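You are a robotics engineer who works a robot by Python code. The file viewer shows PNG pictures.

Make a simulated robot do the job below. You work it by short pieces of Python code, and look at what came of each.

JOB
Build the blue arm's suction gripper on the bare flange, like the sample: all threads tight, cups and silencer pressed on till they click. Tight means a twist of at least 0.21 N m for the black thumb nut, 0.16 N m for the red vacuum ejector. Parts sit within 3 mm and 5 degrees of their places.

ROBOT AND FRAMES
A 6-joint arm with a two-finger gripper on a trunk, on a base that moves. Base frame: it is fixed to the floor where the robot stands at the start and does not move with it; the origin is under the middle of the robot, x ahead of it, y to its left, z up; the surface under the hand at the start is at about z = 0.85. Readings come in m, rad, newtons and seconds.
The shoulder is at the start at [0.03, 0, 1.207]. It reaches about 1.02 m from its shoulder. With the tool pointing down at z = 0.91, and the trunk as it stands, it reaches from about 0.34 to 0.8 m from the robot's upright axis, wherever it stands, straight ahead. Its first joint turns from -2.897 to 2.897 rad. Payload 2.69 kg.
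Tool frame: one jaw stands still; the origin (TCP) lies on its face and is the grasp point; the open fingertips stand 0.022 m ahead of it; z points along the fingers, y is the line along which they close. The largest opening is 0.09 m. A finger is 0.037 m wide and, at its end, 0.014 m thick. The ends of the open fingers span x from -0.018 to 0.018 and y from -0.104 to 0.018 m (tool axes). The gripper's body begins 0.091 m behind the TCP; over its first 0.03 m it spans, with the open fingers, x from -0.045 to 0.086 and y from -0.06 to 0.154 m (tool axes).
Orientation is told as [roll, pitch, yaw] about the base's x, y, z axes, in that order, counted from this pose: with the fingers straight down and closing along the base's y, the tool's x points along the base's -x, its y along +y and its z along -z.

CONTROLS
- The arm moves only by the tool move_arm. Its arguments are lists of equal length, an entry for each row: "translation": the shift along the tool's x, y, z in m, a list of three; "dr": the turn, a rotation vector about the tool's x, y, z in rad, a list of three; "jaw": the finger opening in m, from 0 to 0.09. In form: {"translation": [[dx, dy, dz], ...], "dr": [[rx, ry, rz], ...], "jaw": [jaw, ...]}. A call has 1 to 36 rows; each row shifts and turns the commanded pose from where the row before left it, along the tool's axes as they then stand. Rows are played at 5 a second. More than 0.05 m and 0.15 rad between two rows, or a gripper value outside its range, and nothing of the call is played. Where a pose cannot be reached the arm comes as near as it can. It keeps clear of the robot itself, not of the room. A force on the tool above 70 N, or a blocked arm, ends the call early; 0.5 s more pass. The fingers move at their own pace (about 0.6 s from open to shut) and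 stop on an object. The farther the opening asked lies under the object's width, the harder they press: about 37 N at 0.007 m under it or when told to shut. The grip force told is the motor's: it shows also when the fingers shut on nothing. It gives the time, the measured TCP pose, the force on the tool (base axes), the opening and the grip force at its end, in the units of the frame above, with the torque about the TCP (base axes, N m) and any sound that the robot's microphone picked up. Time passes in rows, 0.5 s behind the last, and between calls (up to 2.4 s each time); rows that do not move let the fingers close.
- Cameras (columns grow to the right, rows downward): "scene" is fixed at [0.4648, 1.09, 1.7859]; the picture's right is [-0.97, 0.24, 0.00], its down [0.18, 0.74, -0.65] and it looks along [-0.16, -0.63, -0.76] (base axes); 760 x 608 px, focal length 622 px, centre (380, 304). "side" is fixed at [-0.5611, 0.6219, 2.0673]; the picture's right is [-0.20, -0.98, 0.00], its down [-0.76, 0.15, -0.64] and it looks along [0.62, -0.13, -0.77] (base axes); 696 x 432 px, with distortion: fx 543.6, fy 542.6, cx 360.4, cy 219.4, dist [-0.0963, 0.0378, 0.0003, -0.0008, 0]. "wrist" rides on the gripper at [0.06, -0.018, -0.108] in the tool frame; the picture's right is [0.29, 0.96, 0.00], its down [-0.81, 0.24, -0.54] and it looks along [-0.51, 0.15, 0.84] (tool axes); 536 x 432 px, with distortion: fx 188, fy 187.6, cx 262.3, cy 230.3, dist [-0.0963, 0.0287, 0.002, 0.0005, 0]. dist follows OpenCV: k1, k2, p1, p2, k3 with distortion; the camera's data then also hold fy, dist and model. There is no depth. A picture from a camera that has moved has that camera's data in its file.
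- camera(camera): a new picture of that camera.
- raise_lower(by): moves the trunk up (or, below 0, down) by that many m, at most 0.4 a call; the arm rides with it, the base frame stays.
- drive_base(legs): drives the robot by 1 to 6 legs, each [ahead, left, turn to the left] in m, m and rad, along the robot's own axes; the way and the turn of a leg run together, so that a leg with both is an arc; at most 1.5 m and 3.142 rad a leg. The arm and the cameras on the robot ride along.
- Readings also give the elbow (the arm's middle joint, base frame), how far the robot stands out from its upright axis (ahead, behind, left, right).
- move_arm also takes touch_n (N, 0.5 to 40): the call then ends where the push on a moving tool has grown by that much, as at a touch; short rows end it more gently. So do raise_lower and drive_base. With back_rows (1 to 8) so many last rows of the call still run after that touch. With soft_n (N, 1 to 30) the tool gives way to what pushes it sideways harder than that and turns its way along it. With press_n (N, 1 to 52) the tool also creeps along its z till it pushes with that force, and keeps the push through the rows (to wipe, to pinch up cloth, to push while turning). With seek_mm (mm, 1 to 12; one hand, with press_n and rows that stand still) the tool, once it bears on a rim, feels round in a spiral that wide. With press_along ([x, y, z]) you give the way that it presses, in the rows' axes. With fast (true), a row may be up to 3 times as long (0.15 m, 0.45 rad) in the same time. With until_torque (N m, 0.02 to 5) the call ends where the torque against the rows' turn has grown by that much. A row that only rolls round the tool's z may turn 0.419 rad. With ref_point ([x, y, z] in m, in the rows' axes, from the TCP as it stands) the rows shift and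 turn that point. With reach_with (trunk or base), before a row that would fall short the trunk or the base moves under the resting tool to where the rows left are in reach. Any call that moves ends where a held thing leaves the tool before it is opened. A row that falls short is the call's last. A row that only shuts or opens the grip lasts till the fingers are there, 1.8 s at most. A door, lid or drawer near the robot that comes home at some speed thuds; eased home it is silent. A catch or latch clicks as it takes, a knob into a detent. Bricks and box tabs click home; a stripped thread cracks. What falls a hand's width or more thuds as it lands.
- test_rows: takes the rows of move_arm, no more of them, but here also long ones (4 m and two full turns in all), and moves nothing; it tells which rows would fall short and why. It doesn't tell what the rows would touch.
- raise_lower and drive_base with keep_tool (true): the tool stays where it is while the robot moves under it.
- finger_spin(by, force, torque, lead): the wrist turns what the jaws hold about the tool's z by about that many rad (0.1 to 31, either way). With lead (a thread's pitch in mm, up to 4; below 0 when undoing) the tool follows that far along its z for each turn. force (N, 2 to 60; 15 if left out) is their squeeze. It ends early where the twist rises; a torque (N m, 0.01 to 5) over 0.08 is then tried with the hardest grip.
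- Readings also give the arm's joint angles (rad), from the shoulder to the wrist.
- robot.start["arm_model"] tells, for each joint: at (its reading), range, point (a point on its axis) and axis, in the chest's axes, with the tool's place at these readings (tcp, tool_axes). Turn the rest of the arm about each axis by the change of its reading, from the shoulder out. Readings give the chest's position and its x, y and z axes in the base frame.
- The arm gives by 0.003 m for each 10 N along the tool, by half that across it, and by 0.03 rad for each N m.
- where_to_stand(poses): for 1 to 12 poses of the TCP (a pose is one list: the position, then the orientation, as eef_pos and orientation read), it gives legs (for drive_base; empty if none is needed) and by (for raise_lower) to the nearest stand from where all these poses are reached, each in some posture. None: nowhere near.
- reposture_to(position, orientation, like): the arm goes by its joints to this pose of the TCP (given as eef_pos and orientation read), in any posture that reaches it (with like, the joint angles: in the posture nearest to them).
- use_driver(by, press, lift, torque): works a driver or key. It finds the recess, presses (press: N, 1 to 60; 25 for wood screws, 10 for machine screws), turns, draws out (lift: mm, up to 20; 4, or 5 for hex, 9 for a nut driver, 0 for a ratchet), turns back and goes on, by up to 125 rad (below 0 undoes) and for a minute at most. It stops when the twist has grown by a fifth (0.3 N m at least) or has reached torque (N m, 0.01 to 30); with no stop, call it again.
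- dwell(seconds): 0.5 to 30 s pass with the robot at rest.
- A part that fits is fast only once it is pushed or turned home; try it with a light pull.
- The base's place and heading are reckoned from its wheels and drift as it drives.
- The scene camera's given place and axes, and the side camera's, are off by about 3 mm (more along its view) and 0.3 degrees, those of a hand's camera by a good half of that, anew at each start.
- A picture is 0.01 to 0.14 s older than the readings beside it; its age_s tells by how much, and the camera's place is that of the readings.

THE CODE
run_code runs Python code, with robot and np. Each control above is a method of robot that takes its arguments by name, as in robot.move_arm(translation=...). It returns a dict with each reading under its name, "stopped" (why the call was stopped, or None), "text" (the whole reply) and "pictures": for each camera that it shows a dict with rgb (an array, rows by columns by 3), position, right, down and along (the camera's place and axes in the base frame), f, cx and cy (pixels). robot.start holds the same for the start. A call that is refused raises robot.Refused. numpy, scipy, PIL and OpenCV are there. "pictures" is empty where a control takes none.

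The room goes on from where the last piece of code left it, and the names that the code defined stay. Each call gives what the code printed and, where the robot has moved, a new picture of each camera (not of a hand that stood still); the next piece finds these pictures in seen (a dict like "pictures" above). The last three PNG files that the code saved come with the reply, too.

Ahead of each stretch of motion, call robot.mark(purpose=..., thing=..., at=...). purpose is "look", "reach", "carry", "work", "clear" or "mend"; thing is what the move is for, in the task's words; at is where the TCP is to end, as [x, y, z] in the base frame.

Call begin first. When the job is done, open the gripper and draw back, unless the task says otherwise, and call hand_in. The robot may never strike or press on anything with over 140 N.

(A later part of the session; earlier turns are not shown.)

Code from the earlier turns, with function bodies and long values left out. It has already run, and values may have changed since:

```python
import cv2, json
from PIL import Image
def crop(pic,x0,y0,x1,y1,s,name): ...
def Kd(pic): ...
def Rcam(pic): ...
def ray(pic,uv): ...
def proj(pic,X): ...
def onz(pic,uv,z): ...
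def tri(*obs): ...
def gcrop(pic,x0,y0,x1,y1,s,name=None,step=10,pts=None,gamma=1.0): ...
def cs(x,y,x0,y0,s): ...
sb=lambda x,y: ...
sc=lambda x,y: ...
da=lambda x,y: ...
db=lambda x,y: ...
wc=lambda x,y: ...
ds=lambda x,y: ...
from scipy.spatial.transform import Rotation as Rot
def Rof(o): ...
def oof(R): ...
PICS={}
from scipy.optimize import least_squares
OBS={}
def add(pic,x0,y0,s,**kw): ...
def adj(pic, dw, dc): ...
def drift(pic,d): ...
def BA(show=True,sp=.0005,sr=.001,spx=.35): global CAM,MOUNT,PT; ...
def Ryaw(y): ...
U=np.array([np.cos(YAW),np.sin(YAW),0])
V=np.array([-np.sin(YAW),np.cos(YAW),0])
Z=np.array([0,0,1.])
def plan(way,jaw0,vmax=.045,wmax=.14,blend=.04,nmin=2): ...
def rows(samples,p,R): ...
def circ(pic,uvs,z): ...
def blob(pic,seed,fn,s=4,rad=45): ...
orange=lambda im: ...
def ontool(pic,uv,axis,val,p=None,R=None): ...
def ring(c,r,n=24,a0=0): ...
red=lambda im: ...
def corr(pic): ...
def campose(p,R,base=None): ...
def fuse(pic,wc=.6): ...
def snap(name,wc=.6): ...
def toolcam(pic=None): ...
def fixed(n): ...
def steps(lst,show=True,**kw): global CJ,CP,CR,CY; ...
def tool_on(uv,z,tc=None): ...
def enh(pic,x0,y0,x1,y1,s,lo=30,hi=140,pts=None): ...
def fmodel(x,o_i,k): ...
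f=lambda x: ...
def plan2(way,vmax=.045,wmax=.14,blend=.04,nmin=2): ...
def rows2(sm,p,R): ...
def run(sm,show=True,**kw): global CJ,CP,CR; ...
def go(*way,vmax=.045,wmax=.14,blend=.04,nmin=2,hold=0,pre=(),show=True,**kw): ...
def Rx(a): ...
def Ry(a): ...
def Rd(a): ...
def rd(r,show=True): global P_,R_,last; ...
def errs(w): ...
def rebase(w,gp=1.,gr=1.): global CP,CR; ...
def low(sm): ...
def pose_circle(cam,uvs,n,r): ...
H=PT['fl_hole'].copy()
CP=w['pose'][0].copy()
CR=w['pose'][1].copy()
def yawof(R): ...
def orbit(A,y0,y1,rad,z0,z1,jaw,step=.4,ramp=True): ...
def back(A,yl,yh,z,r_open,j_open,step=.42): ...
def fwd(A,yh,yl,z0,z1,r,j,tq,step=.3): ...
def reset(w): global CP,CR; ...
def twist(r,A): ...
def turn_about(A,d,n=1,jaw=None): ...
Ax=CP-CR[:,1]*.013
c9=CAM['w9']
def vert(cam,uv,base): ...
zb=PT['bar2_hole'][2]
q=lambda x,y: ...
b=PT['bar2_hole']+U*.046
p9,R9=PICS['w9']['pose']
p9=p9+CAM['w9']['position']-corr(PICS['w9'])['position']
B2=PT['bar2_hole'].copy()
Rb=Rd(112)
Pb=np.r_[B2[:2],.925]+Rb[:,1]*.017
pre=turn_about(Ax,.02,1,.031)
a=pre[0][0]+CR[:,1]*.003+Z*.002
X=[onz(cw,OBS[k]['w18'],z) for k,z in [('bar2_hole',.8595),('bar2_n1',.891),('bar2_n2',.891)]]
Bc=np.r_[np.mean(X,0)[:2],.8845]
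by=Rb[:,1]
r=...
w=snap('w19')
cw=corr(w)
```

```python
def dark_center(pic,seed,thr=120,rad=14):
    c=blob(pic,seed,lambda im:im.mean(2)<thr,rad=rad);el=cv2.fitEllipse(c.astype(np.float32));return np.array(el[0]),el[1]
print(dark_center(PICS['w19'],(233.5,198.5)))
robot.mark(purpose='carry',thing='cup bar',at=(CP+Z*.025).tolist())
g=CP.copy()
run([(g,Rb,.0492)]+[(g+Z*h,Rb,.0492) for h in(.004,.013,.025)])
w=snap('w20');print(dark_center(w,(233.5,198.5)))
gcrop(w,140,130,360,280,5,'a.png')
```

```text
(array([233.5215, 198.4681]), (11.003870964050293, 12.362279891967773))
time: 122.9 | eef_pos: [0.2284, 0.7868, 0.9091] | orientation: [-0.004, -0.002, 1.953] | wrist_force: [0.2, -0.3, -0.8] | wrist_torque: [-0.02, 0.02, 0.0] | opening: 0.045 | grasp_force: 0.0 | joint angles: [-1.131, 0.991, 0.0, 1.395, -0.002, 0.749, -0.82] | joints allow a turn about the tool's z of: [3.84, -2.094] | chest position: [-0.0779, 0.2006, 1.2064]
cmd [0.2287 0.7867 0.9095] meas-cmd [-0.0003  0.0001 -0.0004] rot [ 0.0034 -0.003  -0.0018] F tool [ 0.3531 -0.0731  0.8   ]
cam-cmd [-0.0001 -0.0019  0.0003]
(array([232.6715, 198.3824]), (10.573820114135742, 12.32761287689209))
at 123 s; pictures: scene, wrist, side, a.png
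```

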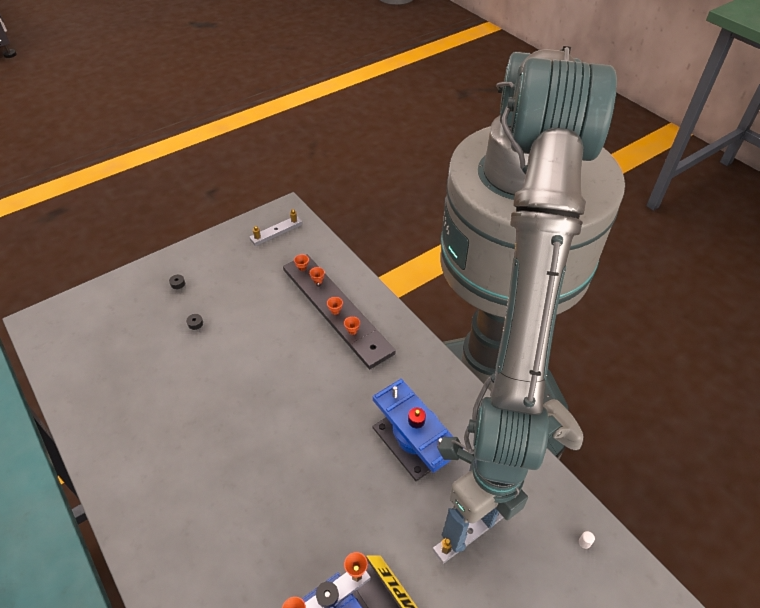

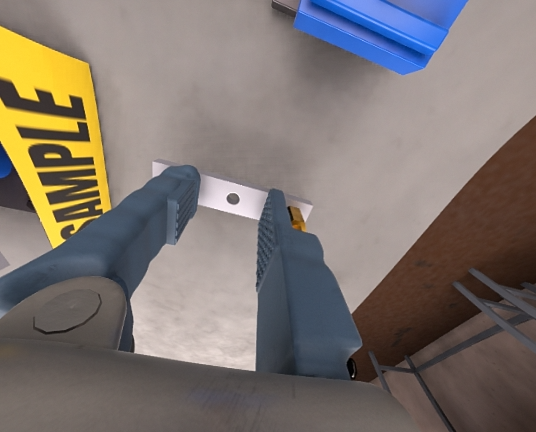

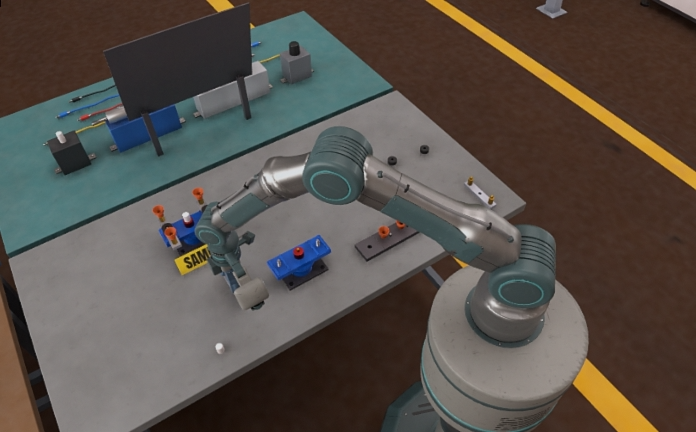

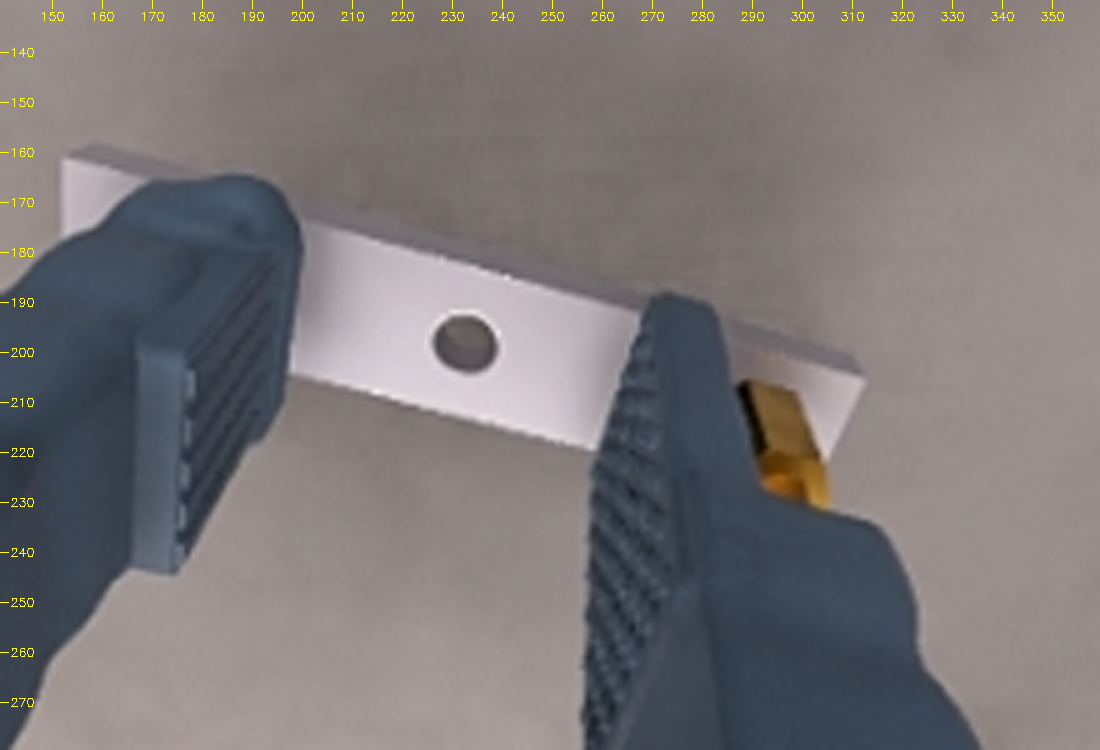

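```python
tc=toolcam();ho=onz(tc,dark_center(PICS['w20'],(233.5,198.5))[0],.025);print(ho)
cn=np.array([onz(tc,cs(*u,140,130,5),.025) for u in[(62,158),(866,376)]]);print(cn,np.degrees(np.arctan2(cn[1,0]-cn[0,0],cn[1,1]-cn[0,1])))
SB=PT['studB_top'].copy();SA=PT['studA_top'].copy();print(np.degrees(np.arctan2(*(SB-SA)[1::-1])))
Rb2=Rd(112.0)
Ph=SB+Z*(.010+.014)-Rb2@ho
robot.mark(purpose='carry',thing='cup bar',at=Ph.tolist())
go((np.r_[CP[:2],.995],Rb2,.0492),(Ph,Rb2,.0492),blend=.05,vmax=.03)
w=snap('w21');print(errs(w)*1000,dark_center(w,(233.5,198.5)));cw=corr(w)
gcrop(cw,130,60,350,260,5,'a.png',pts=proj(cw,np.r_[[SB,SB-Z*.024,SA,H+Z*.030],ring(H+Z*.02,.0138)]),gamma=.8)
S_=fixed('scene');gcrop(S_,380,380,490,490,8,'b.png',gamma=.8)
gcrop(fixed('side'),245,215,335,295,10,'c.png',gamma=.8)
```

```text
[-0.0012 -0.0224  0.025 ]
[[ 0.0107 -0.0825  0.025 ]
 [ 0.0112  0.0371  0.025 ]] 0.24209818547267994
112.33988338650288
time: 125.1 | eef_pos: [0.2366, 0.6589, 0.9842] | orientation: [-0.004, -0.004, 1.953] | wrist_force: [0.4, 0.0, -0.9] | wrist_torque: [0.01, 0.03, 0.01] | opening: 0.045 | grasp_force: 0.0 | joint angles: [-1.016, 0.67, 0.0, 1.826, 0.0, 0.637, -0.937] | joints allow a turn about the tool's z of: [3.84, -2.094] | chest position: [-0.0772, 0.1993, 1.2054]
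cmd [0.2377 0.6603 0.9843] meas-cmd [-0.0011 -0.0014 -0.0001] rot [ 0.0052 -0.0022 -0.0018] F tool [ 0.1498 -0.3709  0.9   ]
cam-cmd [-0.0007 -0.0015 -0.0002]
[[-1.1297 -1.4052 -0.1295  5.2052 -2.2149 -1.7768]
 [-0.3777 -1.1348 -0.1166  5.6546 -4.2991 -1.5129]] (array([232.6606, 198.3403]), (10.435430526733398, 12.305392265319824))
at 125 s; pictures: scene, wrist, side, a.png, b.png, c.png
```

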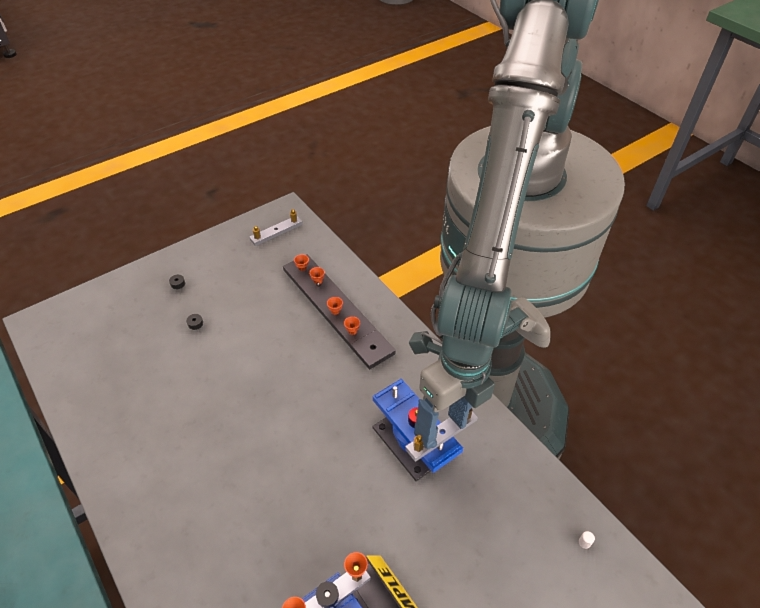

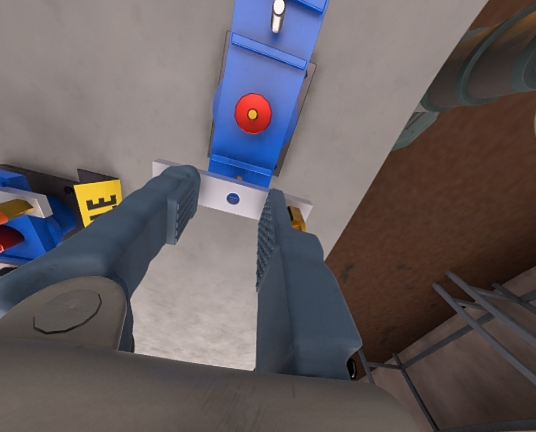

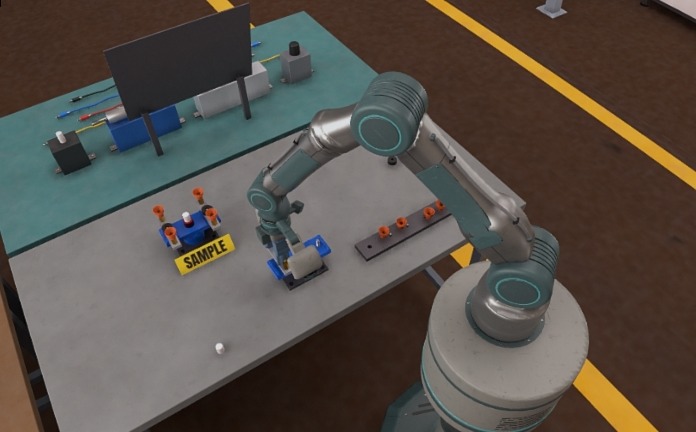

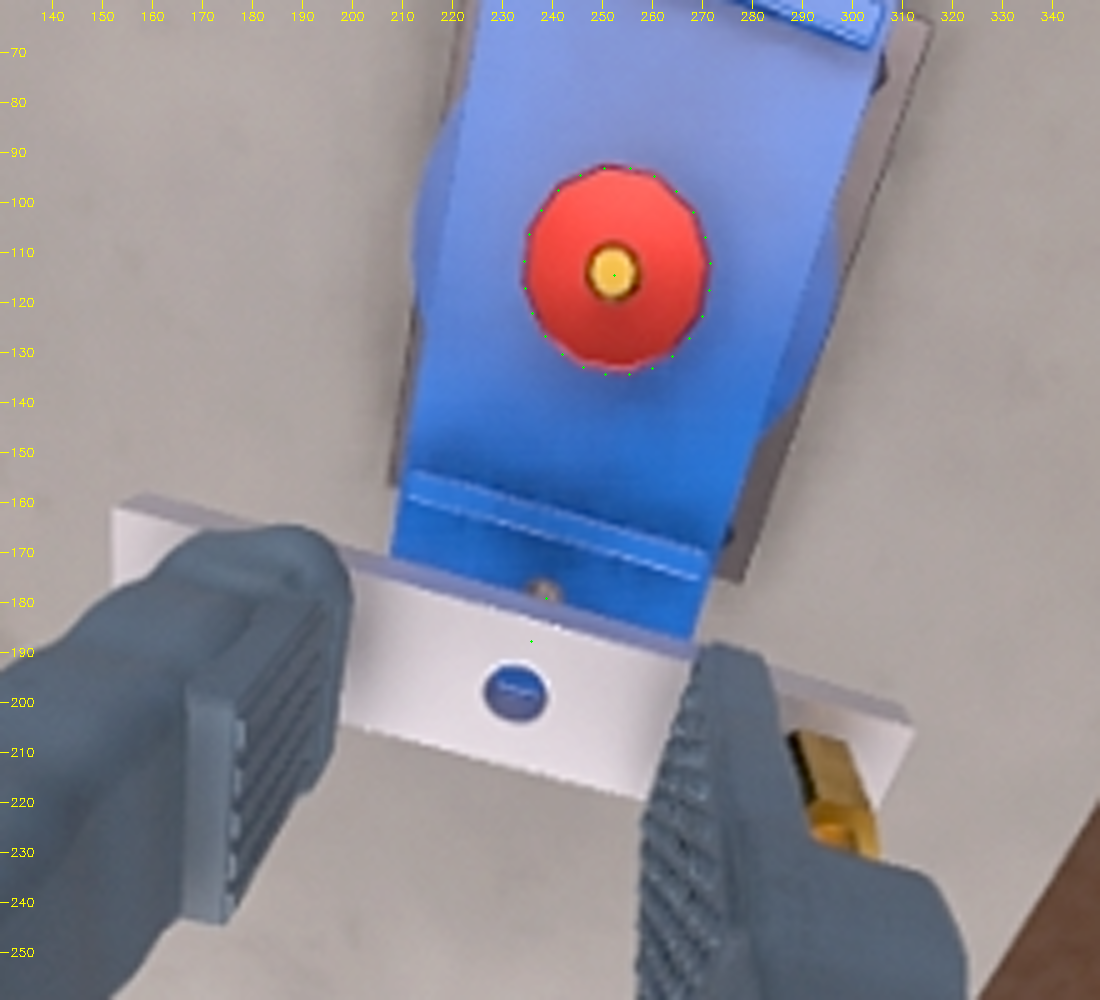

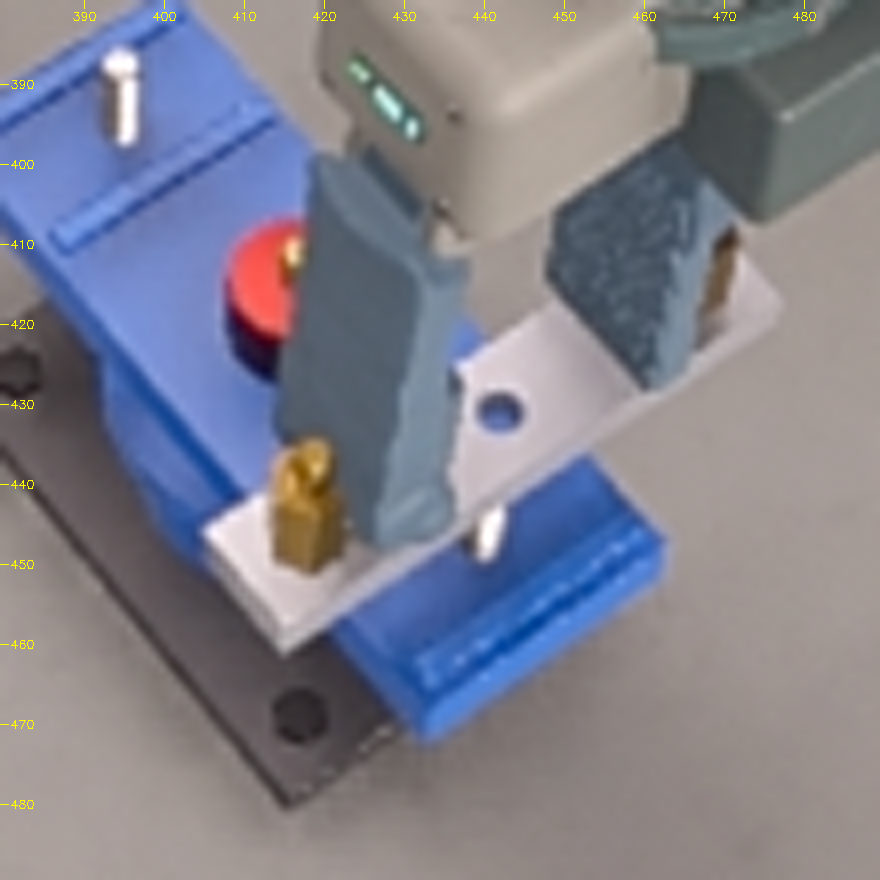

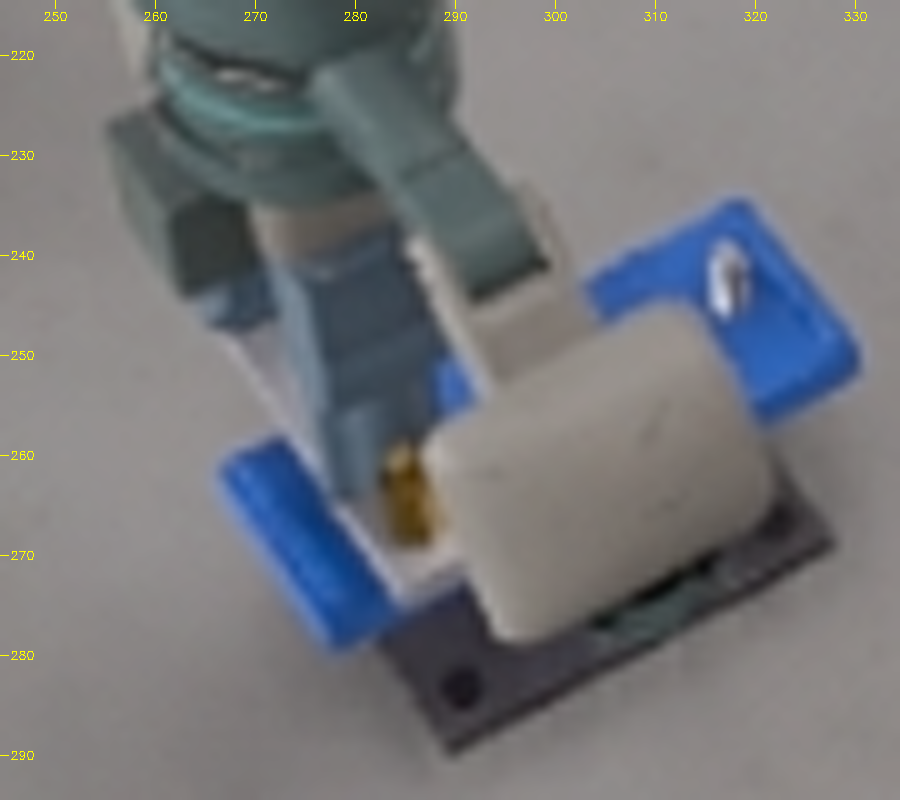

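```python
def pnp(w,pairs,sp=.001,sr=.002):
    p0,R0_=w['pose']
    def f(x):
        c=corr(campose(p0+x[:3],Rot.from_rotvec(x[3:]).as_matrix()@R0_))
        return np.r_[x[:3]/sp,x[3:]/sr,np.concatenate([(proj(c,X)-uv)/.3 for X,uv in pairs])]
    s=least_squares(f,np.zeros(6),x_scale=.001);x=s.x
    p=p0+x[:3];R=Rot.from_rotvec(x[3:]).as_matrix()@R0_
    print('pnp-cmd',(p-w['cmd'][0])*1000,Rot.from_matrix(R@w['cmd'][1].T).as_rotvec()*1000,'res',s.fun[6:].round(1)*.3)
    return p,R
w=PICS['w21'];fuse(w,.3)
sa=cv2.fitEllipse(blob(w,(279,5),lambda im:(im[...,0]>200)&(im[...,1]>200),rad=6).astype(np.float32))[0]
p,R=pnp(w,[(H+Z*.030,cs(613,272,130,60,5)),(H+Z*.020,proj(corr(w),circ(corr(w),blob(w,(243,113),lambda im:im[...,0]>im[...,2]),H[2]+.02)[0])),(SB-Z*.024,cs(545,595,130,60,5))])
hw=p+R@ho;print('hole-stud',hw-SB,'scene',onz(CAM['S'],cs(500,412,380,380,8),hw[2])-SB)
d=(SB-hw)*[1,1,0];P0=CP+d;z0=CP[2]-(hw[2]-.010-H[2])
robot.mark(purpose='carry',thing='cup bar',at=[*P0[:2],z0])
hs=[.034,.029,.026,.024,.022,.020,.016,.012,.008,.005,.003,.0015,0,-.001,-.002,-.003]
r=run([(np.r_[P0[:2],z0+h],Rb2,.0492) for h in hs],touch_n=3.5)
w=snap('w22');print(errs(w)*1000,'height',(w['tcp'][2]+w['pc'][2])/2-z0)
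gcrop(w,140,130,360,280,5,'a.png')
gcrop(fixed('scene'),380,380,490,490,8,'b.png',gamma=.8)
```

```text
pnp-cmd [-0.897  -0.4617  0.2971] [ 3.916  -1.9909 -0.6187] res [-0.09 -0.06 -0.03 -0.    0.15  0.15]
hole-stud [-0.0008 -0.0004  0.0244] scene [-0.001  -0.0009  0.0244]
time: 128.1 | eef_pos: [0.2378, 0.6616, 0.9508] | orientation: [-0.006, -0.002, 1.953] | wrist_force: [-0.7, 0.7, -0.4] | wrist_torque: [0.02, 0.02, 0.05] | opening: 0.045 | grasp_force: 0.0 | joint angles: [-1.016, 0.737, 0.0, 1.819, -0.005, 0.579, -0.932] | joints allow a turn about the tool's z of: [3.84, -2.094] | chest position: [-0.0772, 0.1994, 1.2054] | stopped in row 12: the force on the tool changed by as much as was asked; the commanded pose now lies on the row's line, as far along as the tool got
cmd [0.2386 0.6607 0.943 ] meas-cmd [-0.0008  0.0009  0.0078] rot [ 0.0041 -0.0048 -0.0018] F tool [-0.9113  0.3868  0.4   ]
cam-cmd [-0.0006  0.0003  0.0078]
[[-0.7711  0.9182  7.8222  4.0977 -4.8175 -1.7748]
 [-0.2024  0.4524  7.74    2.7936 -5.6938 -0.8122]] height 0.0048152887945451806
at 128 s; pictures: scene, wrist, side, a.png, b.png
```

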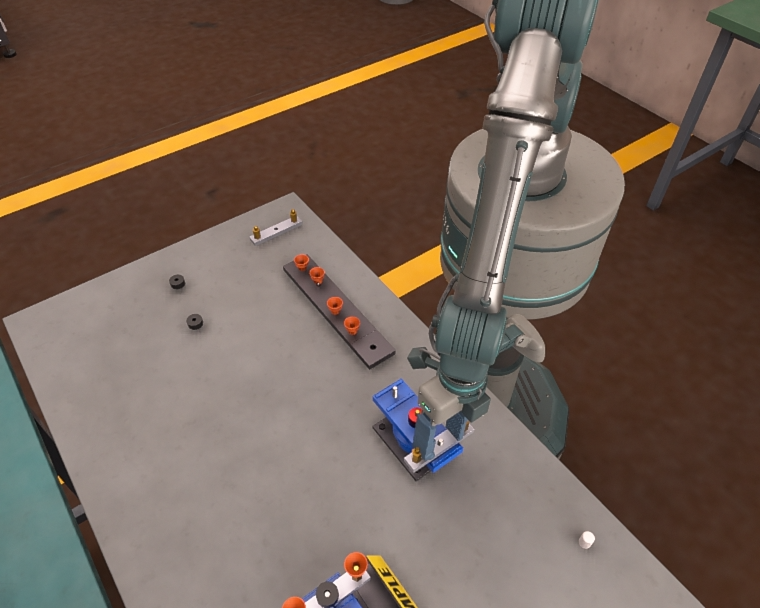

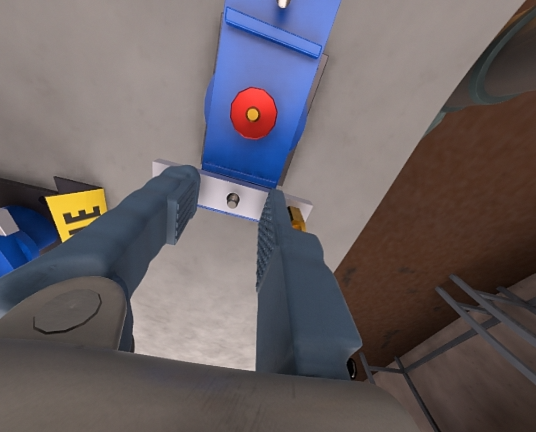

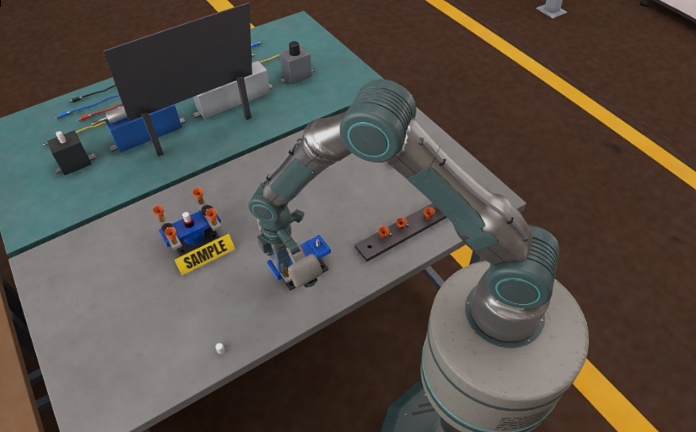

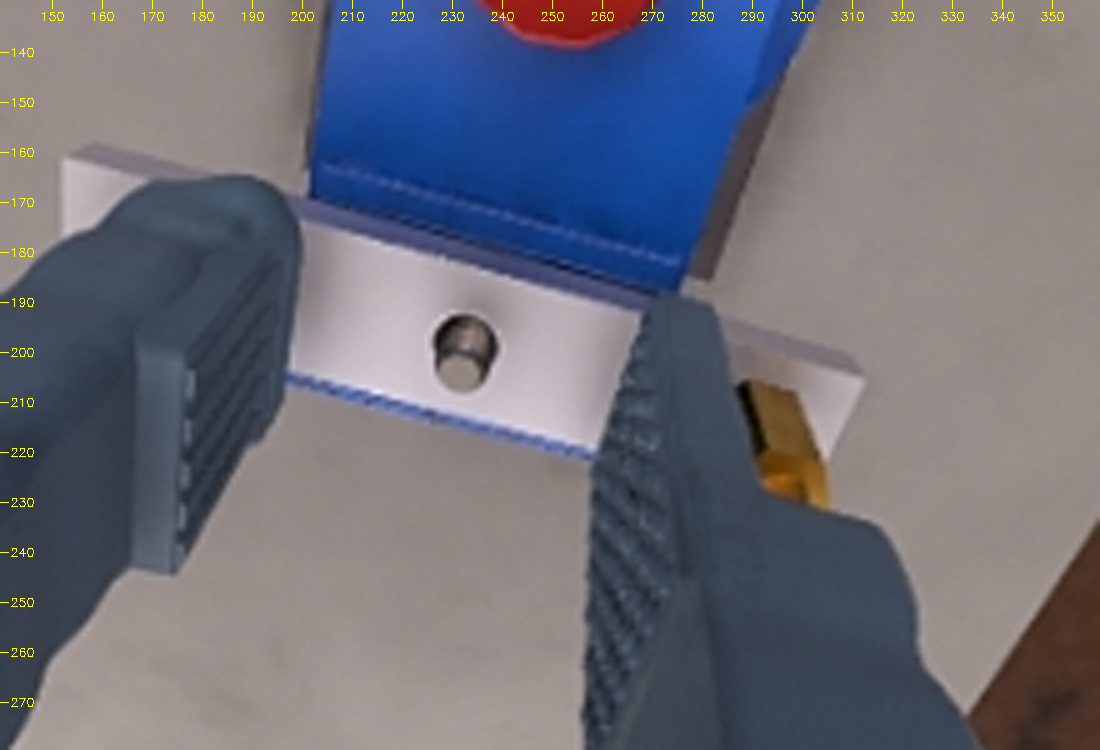

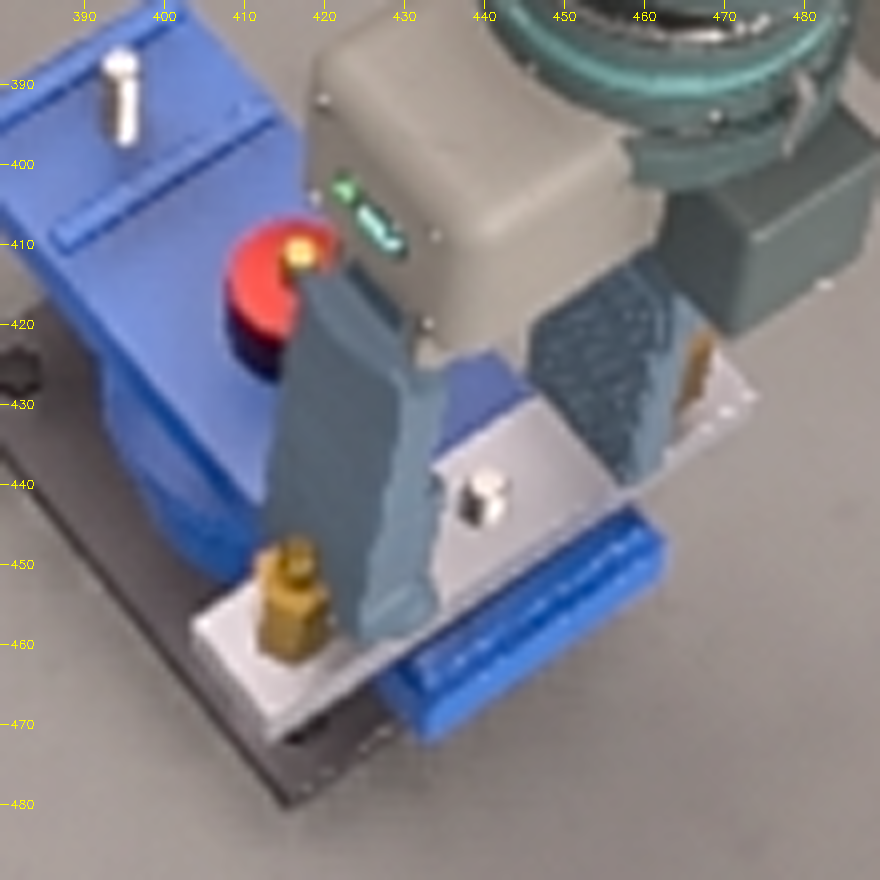

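```python
CP[2]=z0+.0047;w=PICS['w22'];w['cmd']=(CP.copy(),CR.copy());fuse(w,.3)
c11=corr(PICS['w11']);s11=onz(c11,OBS['studA_top']['w11'],SA[2])
for n,u in dict(in_far=(729,232),in_near=(802,528),in2_far=(697,240),in2_near=(778,535),out_far=(890,178),out_near=(940,486)).items():
    X=onz(c11,cs(*u,140,90,5),H[2]+.004)-s11;print(n,X@U,X@V)
tc=toolcam();zt=CP[2]-SB[2];print('stud in tool',onz(tc,cs(461,373,140,130,5),zt),'hole',ho)
zr=CP[2]-H[2]-.004
for n,u in dict(a=(325,163),b=(680,264),c=(448,238),d=(640,291)).items():print(n,onz(tc,cs(*u,140,130,5),zr))
for n,u in dict(a=(412,470),b=(706,552),c=(407,496),d=(700,579)).items():print('w21',n,onz(tc,cs(*u,130,60,5),.9846-H[2]-.004))
Image.fromarray(enh(w,190,150,290,230,11,20,200)).save('a.png')
gcrop(PICS['w11'],270,110,345,205,11,'b.png')
```

```text
in_far 0.02683018192552367 0.013264008045466014
in_near -0.027470804566826223 0.013466117611154616
in2_far 0.02724426787884854 0.01854699222345631
in2_near -0.027461536352113552 0.018129658528762683
out_far 0.026978824093172853 -0.013356200456275173
out_near -0.027112088250299714 -0.012971443963757223
stud in tool [-0.0013 -0.0218  0.0153] hole [-0.0012 -0.0224  0.025 ]
a [ 0.0166 -0.049   0.0353]
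b [0.0166 0.006  0.0353]
c [ 0.0105 -0.0291  0.0353]
d [0.0107 0.0014 0.0353]
w21 a [ 0.0161 -0.0513  0.0692]
w21 b [0.0167 0.0035 0.0692]
w21 c [ 0.0114 -0.0514  0.0692]
w21 d [0.0116 0.004  0.0692]
at 128 s; pictures: a.png, b.png
```

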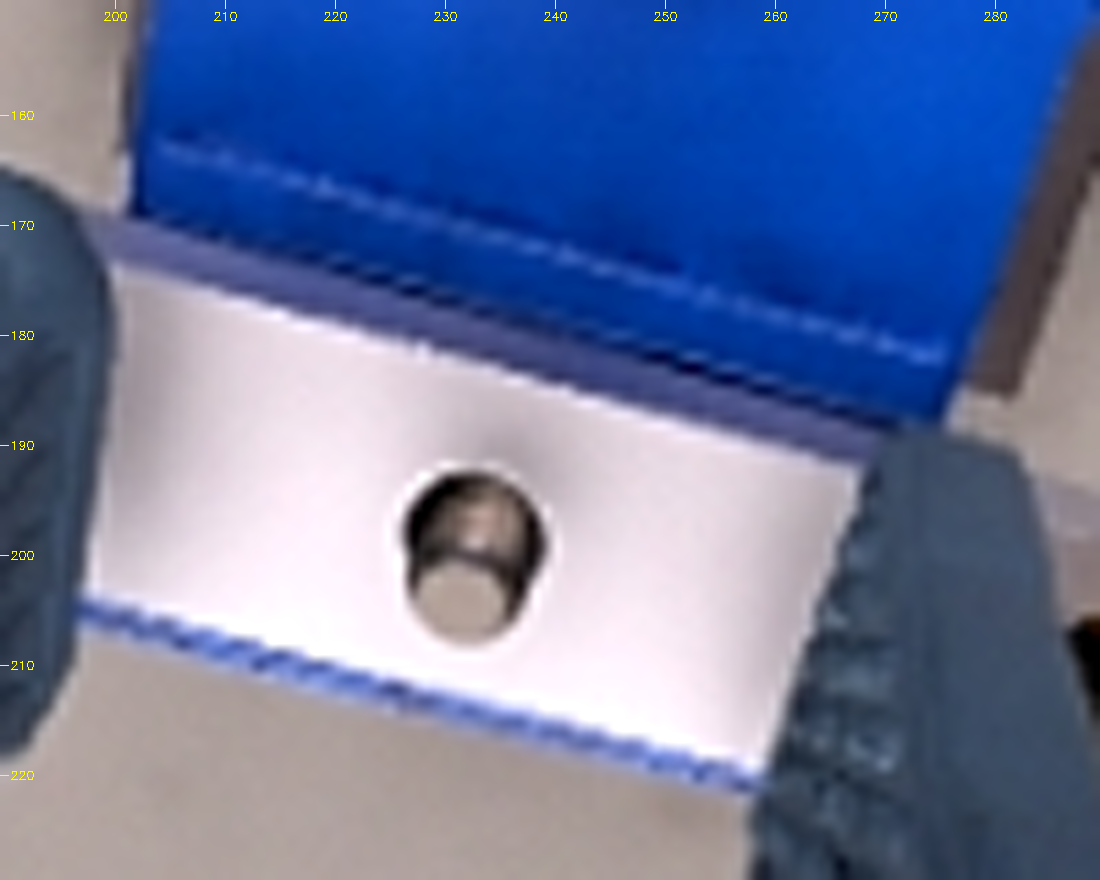

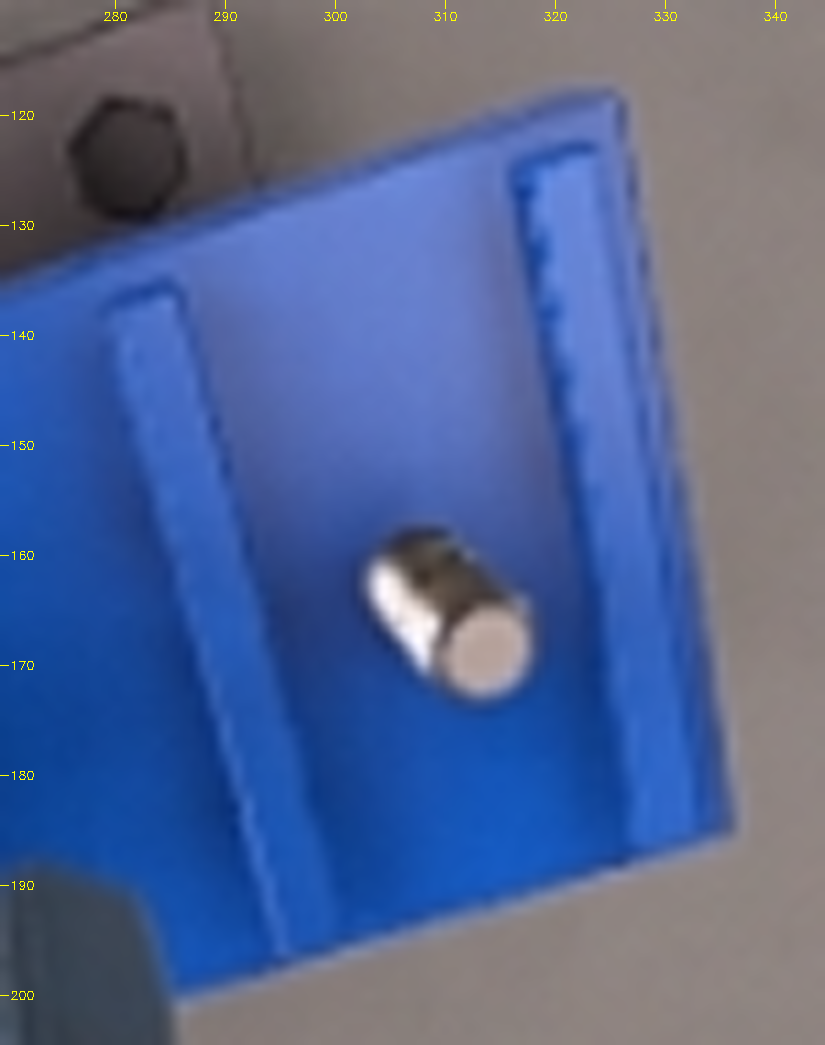

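```python
P1=CP+CR@[-.0002,.0003,0]
r=run([(np.r_[P1[:2],z0+h],Rb2,.0492) for h in (.004,.003,.002,.001,0,-.001,-.002,-.003)],touch_n=3.5)
w=snap('w23');print(errs(w)*1000,'height',(w['tcp'][2]+w['pc'][2])/2-z0)
Image.fromarray(enh(w,190,150,290,230,11,20,200)).save('a.png')
gcrop(fixed('scene'),380,380,490,490,8,'b.png',gamma=.8)
```

```text
time: 130.3 | eef_pos: [0.2373, 0.6608, 0.9467] | orientation: [-0.003, -0.002, 1.955] | wrist_force: [1.0, 0.0, 1.7] | wrist_torque: [-0.05, 0.02, 0.02] | opening: 0.045 | grasp_force: 0.0 | joint angles: [-1.018, 0.745, 0.0, 1.819, -0.002, 0.572, -0.935] | joints allow a turn about the tool's z of: [3.84, -2.094] | chest position: [-0.0772, 0.1993, 1.2054] | stopped in row 8: the force on the tool changed by as much as was asked; the commanded pose now lies on the row's line, as far along as the tool got
cmd [0.2382 0.6608 0.943 ] meas-cmd [-0.0009  0.      0.0037] rot [ 0.003  -0.002   0.0002] F tool [ 0.3746 -0.9272 -1.7   ]
cam-cmd [-0.0006 -0.0006  0.0031]
[[-0.918   0.0452  3.7222  2.9784 -2.032   0.2282]
 [-0.4283 -0.4304  3.1701  2.1852 -1.5368 -2.258 ]] height 0.0004336801336255469
at 130 s; pictures: scene, wrist, side, a.png, b.png
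```

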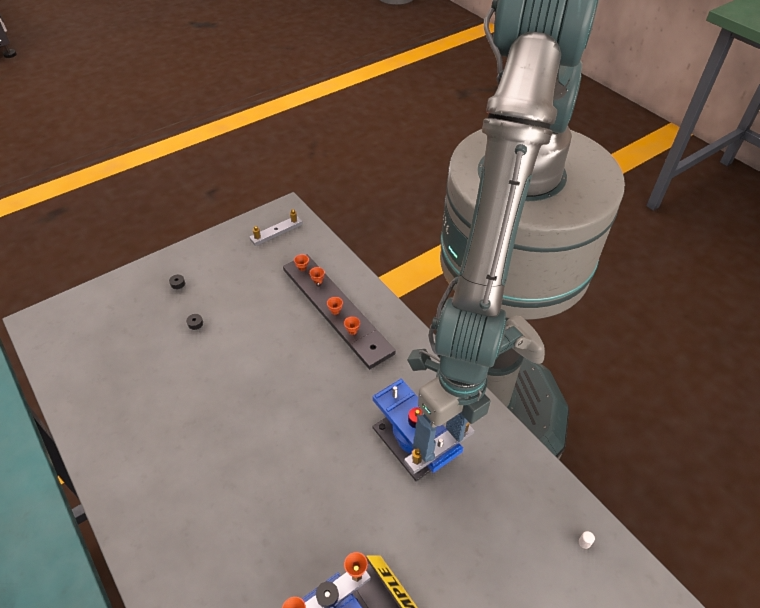

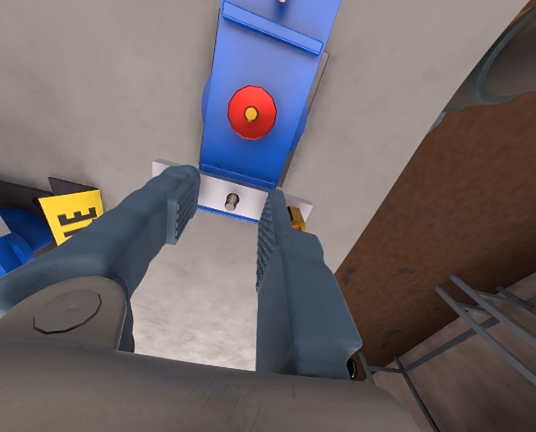

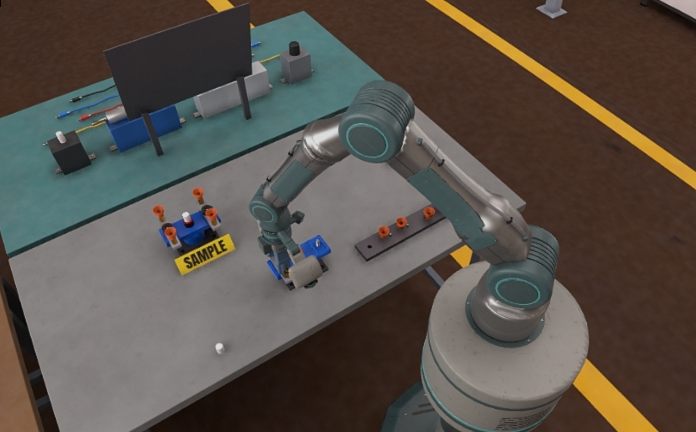

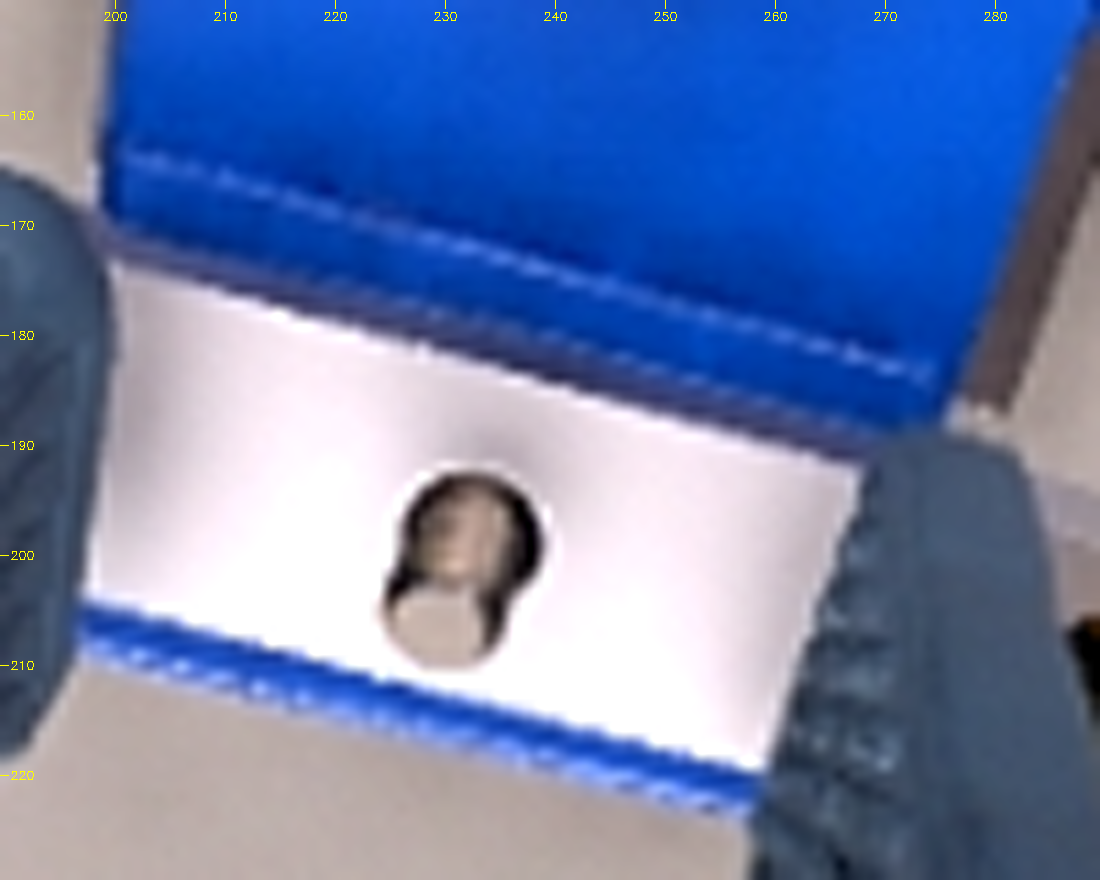

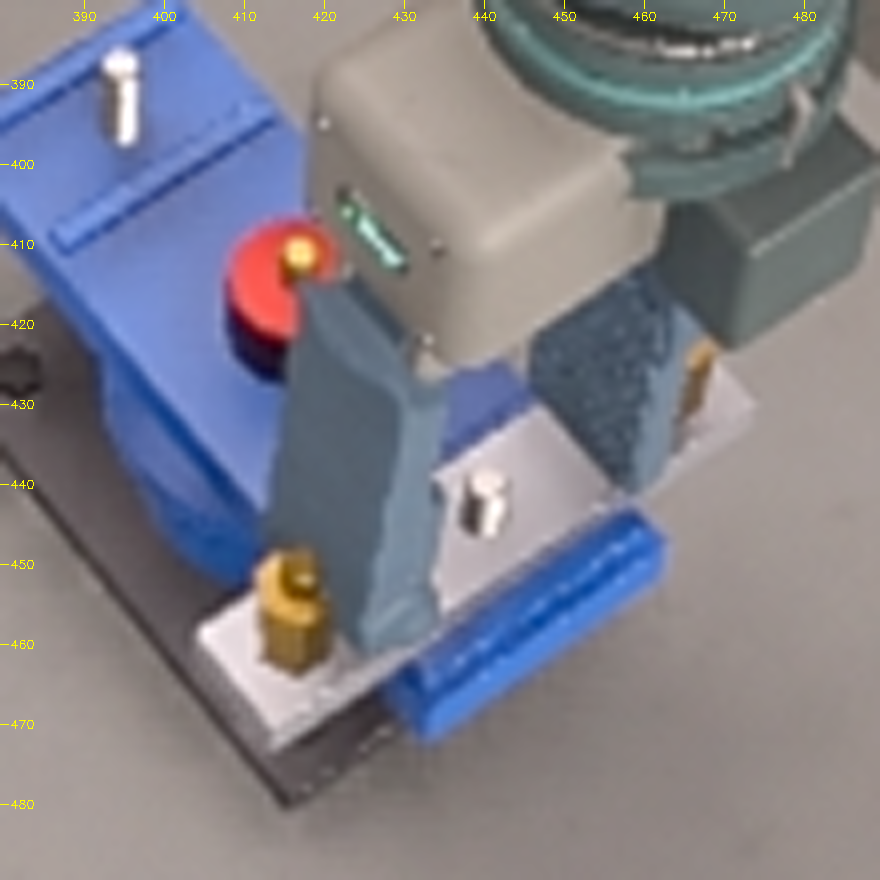

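```python
CP[2]=z0-.0002
B1=PT['bar1_hole'].copy();Pb=np.r_[B1[:2],.925]+Rb[:,1]*.016
a=CP-by*.0045+Z*.002
robot.mark(purpose='clear',thing='cup bar',at=(a+Z*.06).tolist())
run([(CP-by*.001+Z*.0005,CR,.030),(a,CR,.028)],show=False)
robot.mark(purpose='reach',thing='second cup bar',at=Pb.tolist())
go((a+Z*.04,Rb,.028),(a+Z*.075,Rb,.028),(Pb+Z*.07,Rb,.028),(Pb,Rb,.028),blend=.05,vmax=.048)
w=snap('w24',.3);print(errs(w)*1000);cw=corr(w)
gcrop(cw,140,110,360,260,5,'a.png',pts=proj(cw,[PT[k] for k in('bar1_hole','bar1_n1','bar1_n2')]))
S24=fixed('scene');D24=fixed('side')
gcrop(S24,380,380,490,490,8,'b.png',gamma=.8)
gcrop(D24,250,220,335,295,11,'c.png',gamma=.8)
```

```text
cmd [0.2424 0.6624 0.9478] meas-cmd [-0.0005 -0.0012 -0.0007] rot [-0.0017  0.0015 -0.0008] F tool [-0.2819  0.9646 -0.8   ]
time: 135.8 | eef_pos: [0.4247, 0.0486, 0.9257] | orientation: [-0.004, -0.001, 1.957] | wrist_force: [0.0, 0.0, -0.4] | wrist_torque: [-0.02, -0.01, 0.02] | opening: 0.028 | grasp_force: 0.0 | joint angles: [0.305, 0.719, 0.0, 1.977, 0.007, 0.44, -2.267] | joints allow a turn about the tool's z of: [5.236, -0.698] | chest position: [-0.0784, 0.1947, 1.2054]
cmd [0.4236 0.0476 0.925 ] meas-cmd [0.0011 0.001  0.0007] rot [ 0.0024 -0.0033  0.0022] F tool [0.  0.  0.4]
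cam-cmd [ 0.0013  0.0002 -0.0016]
[[ 1.127   1.0269  0.7     2.4293 -3.3314  2.2292]
 [ 1.4724  0.372  -1.5981  3.4379 -4.3228  0.7068]]
at 136 s; pictures: scene, wrist, side, a.png, b.png, c.png
```

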